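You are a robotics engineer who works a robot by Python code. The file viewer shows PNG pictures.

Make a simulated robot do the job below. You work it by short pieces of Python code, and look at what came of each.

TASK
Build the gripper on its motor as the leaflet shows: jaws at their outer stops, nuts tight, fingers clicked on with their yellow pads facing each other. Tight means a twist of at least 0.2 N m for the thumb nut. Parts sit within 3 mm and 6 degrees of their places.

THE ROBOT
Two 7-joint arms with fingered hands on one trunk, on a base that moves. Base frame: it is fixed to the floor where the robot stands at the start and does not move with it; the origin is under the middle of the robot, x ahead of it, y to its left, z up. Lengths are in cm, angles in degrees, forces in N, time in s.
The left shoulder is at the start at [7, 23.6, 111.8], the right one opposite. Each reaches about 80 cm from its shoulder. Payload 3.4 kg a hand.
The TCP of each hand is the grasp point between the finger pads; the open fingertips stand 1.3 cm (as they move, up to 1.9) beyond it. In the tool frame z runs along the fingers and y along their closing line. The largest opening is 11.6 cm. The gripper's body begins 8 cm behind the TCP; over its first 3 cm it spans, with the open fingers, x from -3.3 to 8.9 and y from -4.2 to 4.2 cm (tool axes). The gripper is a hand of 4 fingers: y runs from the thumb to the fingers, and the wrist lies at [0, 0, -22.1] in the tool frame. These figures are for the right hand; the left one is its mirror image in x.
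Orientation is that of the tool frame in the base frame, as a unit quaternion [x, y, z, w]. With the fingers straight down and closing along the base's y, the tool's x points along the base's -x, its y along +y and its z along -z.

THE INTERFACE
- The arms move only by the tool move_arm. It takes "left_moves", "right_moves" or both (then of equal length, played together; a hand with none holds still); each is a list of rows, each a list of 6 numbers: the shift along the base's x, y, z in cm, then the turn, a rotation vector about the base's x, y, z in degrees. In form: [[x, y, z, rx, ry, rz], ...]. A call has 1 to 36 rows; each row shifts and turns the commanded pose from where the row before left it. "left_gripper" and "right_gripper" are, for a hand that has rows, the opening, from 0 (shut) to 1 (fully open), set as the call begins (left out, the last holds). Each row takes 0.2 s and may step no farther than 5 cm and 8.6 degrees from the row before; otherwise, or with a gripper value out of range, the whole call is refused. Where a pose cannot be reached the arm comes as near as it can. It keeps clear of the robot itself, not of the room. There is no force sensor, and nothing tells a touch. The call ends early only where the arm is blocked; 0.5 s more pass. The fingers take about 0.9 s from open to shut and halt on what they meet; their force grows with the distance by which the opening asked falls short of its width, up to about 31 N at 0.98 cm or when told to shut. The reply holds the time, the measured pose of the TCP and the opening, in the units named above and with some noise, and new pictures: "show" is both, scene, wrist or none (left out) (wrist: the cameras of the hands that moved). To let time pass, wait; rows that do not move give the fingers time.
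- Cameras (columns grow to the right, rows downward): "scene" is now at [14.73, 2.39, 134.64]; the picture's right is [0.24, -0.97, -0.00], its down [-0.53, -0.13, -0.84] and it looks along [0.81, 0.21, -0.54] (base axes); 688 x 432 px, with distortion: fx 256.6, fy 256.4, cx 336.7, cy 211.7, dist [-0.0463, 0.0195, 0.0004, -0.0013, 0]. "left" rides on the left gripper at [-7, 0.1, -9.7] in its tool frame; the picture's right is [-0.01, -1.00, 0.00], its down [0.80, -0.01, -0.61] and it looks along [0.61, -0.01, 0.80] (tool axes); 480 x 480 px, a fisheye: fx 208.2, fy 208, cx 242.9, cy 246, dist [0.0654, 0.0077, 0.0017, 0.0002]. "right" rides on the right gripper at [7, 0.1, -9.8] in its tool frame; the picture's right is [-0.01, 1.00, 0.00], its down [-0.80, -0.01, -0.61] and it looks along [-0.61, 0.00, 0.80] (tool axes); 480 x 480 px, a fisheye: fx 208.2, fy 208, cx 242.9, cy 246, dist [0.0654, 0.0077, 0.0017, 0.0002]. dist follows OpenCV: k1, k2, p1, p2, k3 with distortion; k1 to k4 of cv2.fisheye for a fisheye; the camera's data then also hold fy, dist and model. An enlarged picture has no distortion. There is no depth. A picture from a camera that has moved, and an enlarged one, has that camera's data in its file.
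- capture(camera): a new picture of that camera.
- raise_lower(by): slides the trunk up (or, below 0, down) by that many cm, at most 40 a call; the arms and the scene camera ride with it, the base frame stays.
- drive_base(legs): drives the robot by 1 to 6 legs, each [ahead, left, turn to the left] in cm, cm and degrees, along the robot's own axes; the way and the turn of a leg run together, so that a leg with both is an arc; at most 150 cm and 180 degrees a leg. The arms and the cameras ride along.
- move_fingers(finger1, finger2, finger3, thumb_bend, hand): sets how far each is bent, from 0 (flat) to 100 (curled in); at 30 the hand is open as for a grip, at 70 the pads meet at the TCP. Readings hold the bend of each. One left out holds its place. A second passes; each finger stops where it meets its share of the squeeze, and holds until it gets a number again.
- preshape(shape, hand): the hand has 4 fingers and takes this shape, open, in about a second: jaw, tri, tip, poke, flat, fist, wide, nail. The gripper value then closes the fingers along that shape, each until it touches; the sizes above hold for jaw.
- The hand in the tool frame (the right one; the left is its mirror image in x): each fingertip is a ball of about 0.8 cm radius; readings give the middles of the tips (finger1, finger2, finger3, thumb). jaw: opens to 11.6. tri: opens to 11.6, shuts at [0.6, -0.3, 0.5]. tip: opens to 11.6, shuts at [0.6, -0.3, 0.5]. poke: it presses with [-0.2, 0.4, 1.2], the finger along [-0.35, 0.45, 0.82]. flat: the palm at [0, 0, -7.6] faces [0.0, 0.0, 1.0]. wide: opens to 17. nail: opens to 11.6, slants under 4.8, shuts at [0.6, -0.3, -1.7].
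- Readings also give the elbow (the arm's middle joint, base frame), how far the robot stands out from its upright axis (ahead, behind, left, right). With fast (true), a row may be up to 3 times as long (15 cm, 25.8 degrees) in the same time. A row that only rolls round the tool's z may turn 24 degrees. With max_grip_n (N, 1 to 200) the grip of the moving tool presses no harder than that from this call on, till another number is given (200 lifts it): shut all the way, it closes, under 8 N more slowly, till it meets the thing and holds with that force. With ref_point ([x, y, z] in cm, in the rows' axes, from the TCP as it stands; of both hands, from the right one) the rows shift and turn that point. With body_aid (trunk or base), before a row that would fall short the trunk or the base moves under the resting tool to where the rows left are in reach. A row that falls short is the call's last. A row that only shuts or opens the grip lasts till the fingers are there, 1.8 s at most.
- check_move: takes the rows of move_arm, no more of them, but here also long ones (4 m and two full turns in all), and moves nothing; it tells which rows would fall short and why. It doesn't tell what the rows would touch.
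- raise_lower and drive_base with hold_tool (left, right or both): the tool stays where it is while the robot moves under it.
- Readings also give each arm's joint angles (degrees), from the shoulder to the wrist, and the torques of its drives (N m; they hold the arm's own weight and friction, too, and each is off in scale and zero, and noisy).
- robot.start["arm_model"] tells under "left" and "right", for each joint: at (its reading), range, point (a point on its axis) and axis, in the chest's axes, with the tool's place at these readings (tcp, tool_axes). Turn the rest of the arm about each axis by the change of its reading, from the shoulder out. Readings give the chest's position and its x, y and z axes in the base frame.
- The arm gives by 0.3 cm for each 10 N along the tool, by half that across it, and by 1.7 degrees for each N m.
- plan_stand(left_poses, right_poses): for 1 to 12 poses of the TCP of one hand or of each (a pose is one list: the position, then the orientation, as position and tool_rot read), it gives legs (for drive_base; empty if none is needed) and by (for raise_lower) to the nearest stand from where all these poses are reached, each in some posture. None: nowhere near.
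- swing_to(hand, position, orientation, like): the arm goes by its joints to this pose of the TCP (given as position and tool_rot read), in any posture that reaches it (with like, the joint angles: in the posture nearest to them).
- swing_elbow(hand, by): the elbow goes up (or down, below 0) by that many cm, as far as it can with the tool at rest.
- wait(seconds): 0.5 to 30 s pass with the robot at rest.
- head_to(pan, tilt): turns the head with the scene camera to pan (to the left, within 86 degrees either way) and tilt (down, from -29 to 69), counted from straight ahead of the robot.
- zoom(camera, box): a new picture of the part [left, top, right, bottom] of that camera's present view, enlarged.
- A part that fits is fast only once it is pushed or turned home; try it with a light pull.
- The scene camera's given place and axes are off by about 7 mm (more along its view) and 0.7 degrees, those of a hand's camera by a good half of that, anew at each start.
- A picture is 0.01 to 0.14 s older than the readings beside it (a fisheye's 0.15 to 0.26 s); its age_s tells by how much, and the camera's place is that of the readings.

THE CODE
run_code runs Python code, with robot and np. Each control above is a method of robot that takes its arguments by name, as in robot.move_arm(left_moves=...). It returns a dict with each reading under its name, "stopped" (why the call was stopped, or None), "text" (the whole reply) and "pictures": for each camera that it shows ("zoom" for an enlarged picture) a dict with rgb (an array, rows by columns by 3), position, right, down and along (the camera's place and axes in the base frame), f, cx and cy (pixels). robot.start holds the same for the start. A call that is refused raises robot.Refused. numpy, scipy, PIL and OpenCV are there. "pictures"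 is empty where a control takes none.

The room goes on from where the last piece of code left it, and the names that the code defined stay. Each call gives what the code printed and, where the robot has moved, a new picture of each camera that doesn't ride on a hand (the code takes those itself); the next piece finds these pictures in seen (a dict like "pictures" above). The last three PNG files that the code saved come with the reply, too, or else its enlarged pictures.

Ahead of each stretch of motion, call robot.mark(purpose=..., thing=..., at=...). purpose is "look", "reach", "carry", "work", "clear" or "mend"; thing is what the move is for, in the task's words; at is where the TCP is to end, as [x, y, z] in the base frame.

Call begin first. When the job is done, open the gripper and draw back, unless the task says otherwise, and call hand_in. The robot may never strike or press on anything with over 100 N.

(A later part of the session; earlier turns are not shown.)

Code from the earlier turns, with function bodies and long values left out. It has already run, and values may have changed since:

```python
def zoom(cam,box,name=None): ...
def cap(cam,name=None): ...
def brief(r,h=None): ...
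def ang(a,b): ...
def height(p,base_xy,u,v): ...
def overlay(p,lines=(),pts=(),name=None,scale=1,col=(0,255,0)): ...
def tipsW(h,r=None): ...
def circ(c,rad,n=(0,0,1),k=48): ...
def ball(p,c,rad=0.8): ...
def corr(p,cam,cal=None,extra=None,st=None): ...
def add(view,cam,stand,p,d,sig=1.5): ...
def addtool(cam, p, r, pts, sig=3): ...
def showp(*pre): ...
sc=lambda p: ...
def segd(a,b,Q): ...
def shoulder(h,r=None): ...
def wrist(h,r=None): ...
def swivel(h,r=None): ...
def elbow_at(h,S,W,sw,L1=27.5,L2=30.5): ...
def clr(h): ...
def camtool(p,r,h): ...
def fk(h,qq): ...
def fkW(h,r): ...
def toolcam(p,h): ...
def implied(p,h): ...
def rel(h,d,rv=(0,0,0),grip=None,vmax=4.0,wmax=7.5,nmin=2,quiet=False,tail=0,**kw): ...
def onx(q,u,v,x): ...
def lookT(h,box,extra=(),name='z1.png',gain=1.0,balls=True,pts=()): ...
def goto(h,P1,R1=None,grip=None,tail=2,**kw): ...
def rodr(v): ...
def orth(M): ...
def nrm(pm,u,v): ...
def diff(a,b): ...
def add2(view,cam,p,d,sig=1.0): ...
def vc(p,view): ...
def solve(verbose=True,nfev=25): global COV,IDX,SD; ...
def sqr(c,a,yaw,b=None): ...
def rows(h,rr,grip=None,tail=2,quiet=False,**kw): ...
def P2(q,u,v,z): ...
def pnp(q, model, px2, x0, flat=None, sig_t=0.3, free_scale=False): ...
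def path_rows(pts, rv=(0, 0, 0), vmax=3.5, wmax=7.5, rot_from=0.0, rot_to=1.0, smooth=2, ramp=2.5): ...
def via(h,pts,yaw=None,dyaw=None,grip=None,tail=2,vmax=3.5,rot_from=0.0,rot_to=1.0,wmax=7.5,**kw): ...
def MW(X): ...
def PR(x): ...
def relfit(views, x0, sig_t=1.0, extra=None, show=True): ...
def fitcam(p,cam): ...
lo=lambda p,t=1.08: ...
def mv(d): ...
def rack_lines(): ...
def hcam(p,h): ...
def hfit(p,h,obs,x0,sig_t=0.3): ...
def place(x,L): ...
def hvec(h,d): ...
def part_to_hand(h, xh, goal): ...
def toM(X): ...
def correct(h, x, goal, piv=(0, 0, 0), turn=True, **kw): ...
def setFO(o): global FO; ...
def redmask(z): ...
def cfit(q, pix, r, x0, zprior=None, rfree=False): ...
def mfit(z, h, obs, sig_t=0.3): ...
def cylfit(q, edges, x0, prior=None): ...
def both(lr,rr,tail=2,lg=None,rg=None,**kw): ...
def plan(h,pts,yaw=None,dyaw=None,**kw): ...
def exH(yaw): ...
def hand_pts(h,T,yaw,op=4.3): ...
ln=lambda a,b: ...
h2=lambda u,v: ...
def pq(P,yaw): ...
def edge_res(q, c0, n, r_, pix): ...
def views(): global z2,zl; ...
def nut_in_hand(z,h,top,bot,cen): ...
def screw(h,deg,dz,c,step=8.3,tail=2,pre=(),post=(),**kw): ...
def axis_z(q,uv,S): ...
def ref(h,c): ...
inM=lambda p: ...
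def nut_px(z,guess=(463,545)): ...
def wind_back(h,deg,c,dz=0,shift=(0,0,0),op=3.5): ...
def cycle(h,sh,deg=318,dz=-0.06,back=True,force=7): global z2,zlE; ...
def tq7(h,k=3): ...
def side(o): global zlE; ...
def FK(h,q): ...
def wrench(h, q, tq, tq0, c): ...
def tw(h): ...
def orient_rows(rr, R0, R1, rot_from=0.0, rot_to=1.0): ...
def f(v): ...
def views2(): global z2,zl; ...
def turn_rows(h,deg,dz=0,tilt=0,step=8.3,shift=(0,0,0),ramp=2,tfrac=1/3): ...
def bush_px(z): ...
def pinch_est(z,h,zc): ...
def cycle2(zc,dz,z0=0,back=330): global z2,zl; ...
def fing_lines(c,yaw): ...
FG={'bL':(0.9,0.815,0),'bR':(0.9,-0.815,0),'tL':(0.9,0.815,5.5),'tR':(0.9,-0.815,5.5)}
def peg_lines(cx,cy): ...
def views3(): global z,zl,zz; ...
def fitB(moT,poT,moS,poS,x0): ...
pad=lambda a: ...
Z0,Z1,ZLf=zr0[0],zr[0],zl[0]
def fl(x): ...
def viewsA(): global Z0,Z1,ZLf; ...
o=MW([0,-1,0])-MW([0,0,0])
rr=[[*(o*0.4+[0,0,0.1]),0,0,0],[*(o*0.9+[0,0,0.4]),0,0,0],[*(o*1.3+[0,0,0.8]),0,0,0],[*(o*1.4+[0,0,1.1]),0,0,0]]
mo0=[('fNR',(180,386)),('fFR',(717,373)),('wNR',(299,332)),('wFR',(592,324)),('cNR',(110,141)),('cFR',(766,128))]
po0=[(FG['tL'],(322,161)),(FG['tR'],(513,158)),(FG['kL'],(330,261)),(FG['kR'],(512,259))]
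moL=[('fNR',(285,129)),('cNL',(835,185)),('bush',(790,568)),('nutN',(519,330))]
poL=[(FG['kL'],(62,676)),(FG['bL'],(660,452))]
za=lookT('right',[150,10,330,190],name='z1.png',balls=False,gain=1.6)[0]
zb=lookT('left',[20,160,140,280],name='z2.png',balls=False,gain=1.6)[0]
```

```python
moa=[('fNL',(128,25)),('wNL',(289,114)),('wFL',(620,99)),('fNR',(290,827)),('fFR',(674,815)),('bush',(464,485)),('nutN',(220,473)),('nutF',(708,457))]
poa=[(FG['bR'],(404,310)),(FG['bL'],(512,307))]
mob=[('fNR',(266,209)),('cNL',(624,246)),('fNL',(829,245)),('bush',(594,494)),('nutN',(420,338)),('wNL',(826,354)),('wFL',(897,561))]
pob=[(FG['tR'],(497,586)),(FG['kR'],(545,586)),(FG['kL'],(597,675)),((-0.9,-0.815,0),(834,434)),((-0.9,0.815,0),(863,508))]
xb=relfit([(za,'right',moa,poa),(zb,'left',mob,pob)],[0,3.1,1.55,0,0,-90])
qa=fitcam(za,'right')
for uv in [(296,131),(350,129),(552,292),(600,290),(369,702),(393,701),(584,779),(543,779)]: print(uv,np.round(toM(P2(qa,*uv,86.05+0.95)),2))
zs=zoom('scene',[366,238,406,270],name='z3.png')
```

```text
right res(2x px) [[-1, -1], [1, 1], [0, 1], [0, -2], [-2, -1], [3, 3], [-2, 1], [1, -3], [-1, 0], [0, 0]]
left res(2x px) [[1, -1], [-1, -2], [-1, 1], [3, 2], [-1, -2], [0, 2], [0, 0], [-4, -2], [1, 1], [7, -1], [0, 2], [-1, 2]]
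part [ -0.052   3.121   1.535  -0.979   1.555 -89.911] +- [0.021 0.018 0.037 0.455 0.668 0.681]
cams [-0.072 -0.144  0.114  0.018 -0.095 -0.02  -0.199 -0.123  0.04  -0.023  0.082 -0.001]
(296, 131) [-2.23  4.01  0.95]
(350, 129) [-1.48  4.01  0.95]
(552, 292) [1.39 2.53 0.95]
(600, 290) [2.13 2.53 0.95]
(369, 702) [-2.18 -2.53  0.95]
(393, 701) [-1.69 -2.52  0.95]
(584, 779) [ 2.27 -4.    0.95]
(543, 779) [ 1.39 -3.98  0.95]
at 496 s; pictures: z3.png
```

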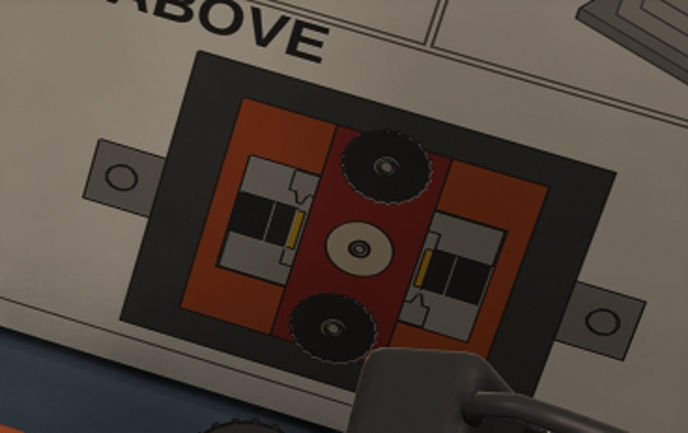

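```python
robot.mark(purpose="clear",thing="gripper",at=[59.0,-5.0,100.0])
w=np.array([0.06,0.13,0.2,0.22,0.2,0.13,0.06])
rr=[[0,-12*k,7.5*k,0,0,0] for k in w]
lr=[[0.5*k,7*k,6*k,0,0,0] for k in w]
print(robot.check_move(left_moves=lr,right_moves=rr)['text'][:200])
r=robot.move_arm(left_moves=lr,right_moves=rr,left_gripper=1.0,right_gripper=1.0)
print(r['stopped'],r['left_position'],r['right_position'],r['left_gripper_width'],r['right_gripper_width'])
zs=zoom('scene',[336,256,418,334],name='z3.png')
```

```text
right hand would fall short: row 5, 6 (row 5: joint 4 at its end (1 is at the shoulder); short by 3.0 cm and 0.0 degrees; the last pose is in reach with the trunk moved by 5.0 cm; with body_aid the ro
None [60.1, 35.37, 97.99] [59.32, 0.18, 96.89] 11.59 11.49
at 498 s; pictures: scene, z3.png
```

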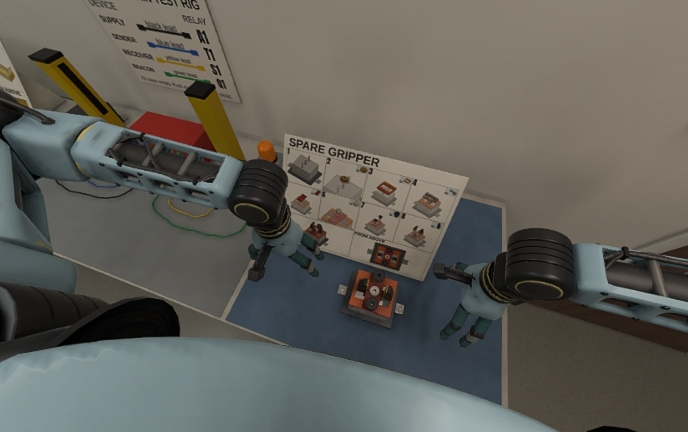

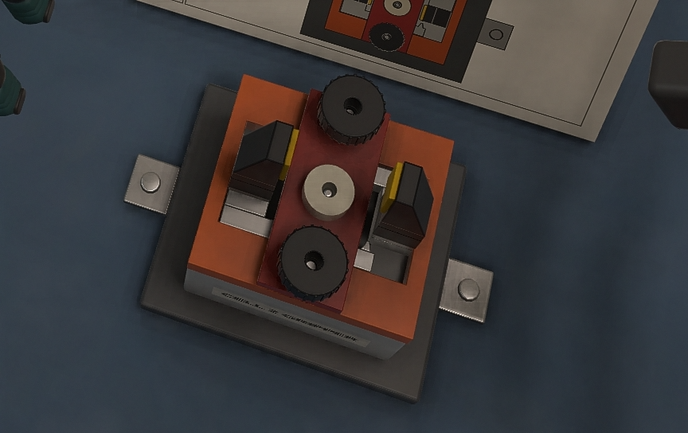

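```python
zoom('scene',[280,130,470,285],name='z1.png')
zoom('scene',[220,170,520,400],name='z2.png')
c=cap('right',name='z3.png')
```

```text
at 498 s; pictures: z1.png, z2.png, z3.png
```

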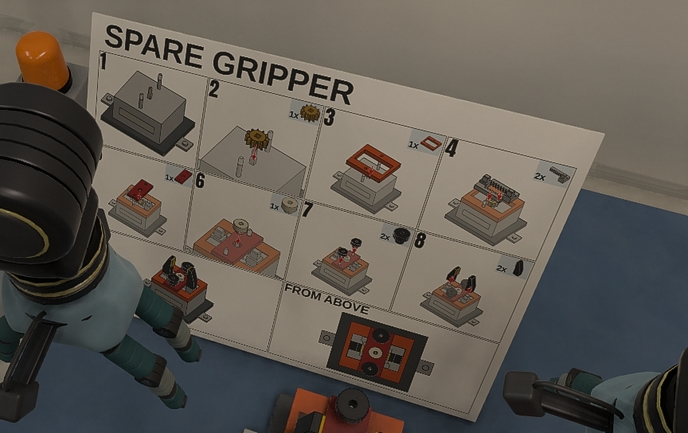

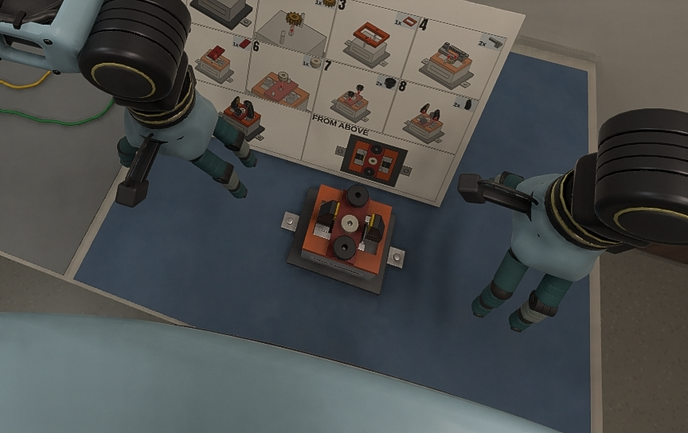

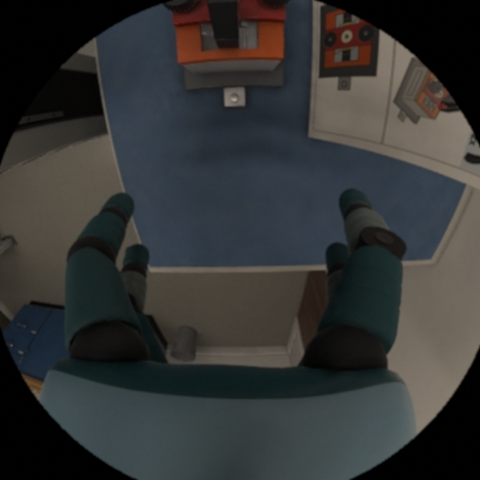

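Request:
hand_in()

```text
Handed in.
```

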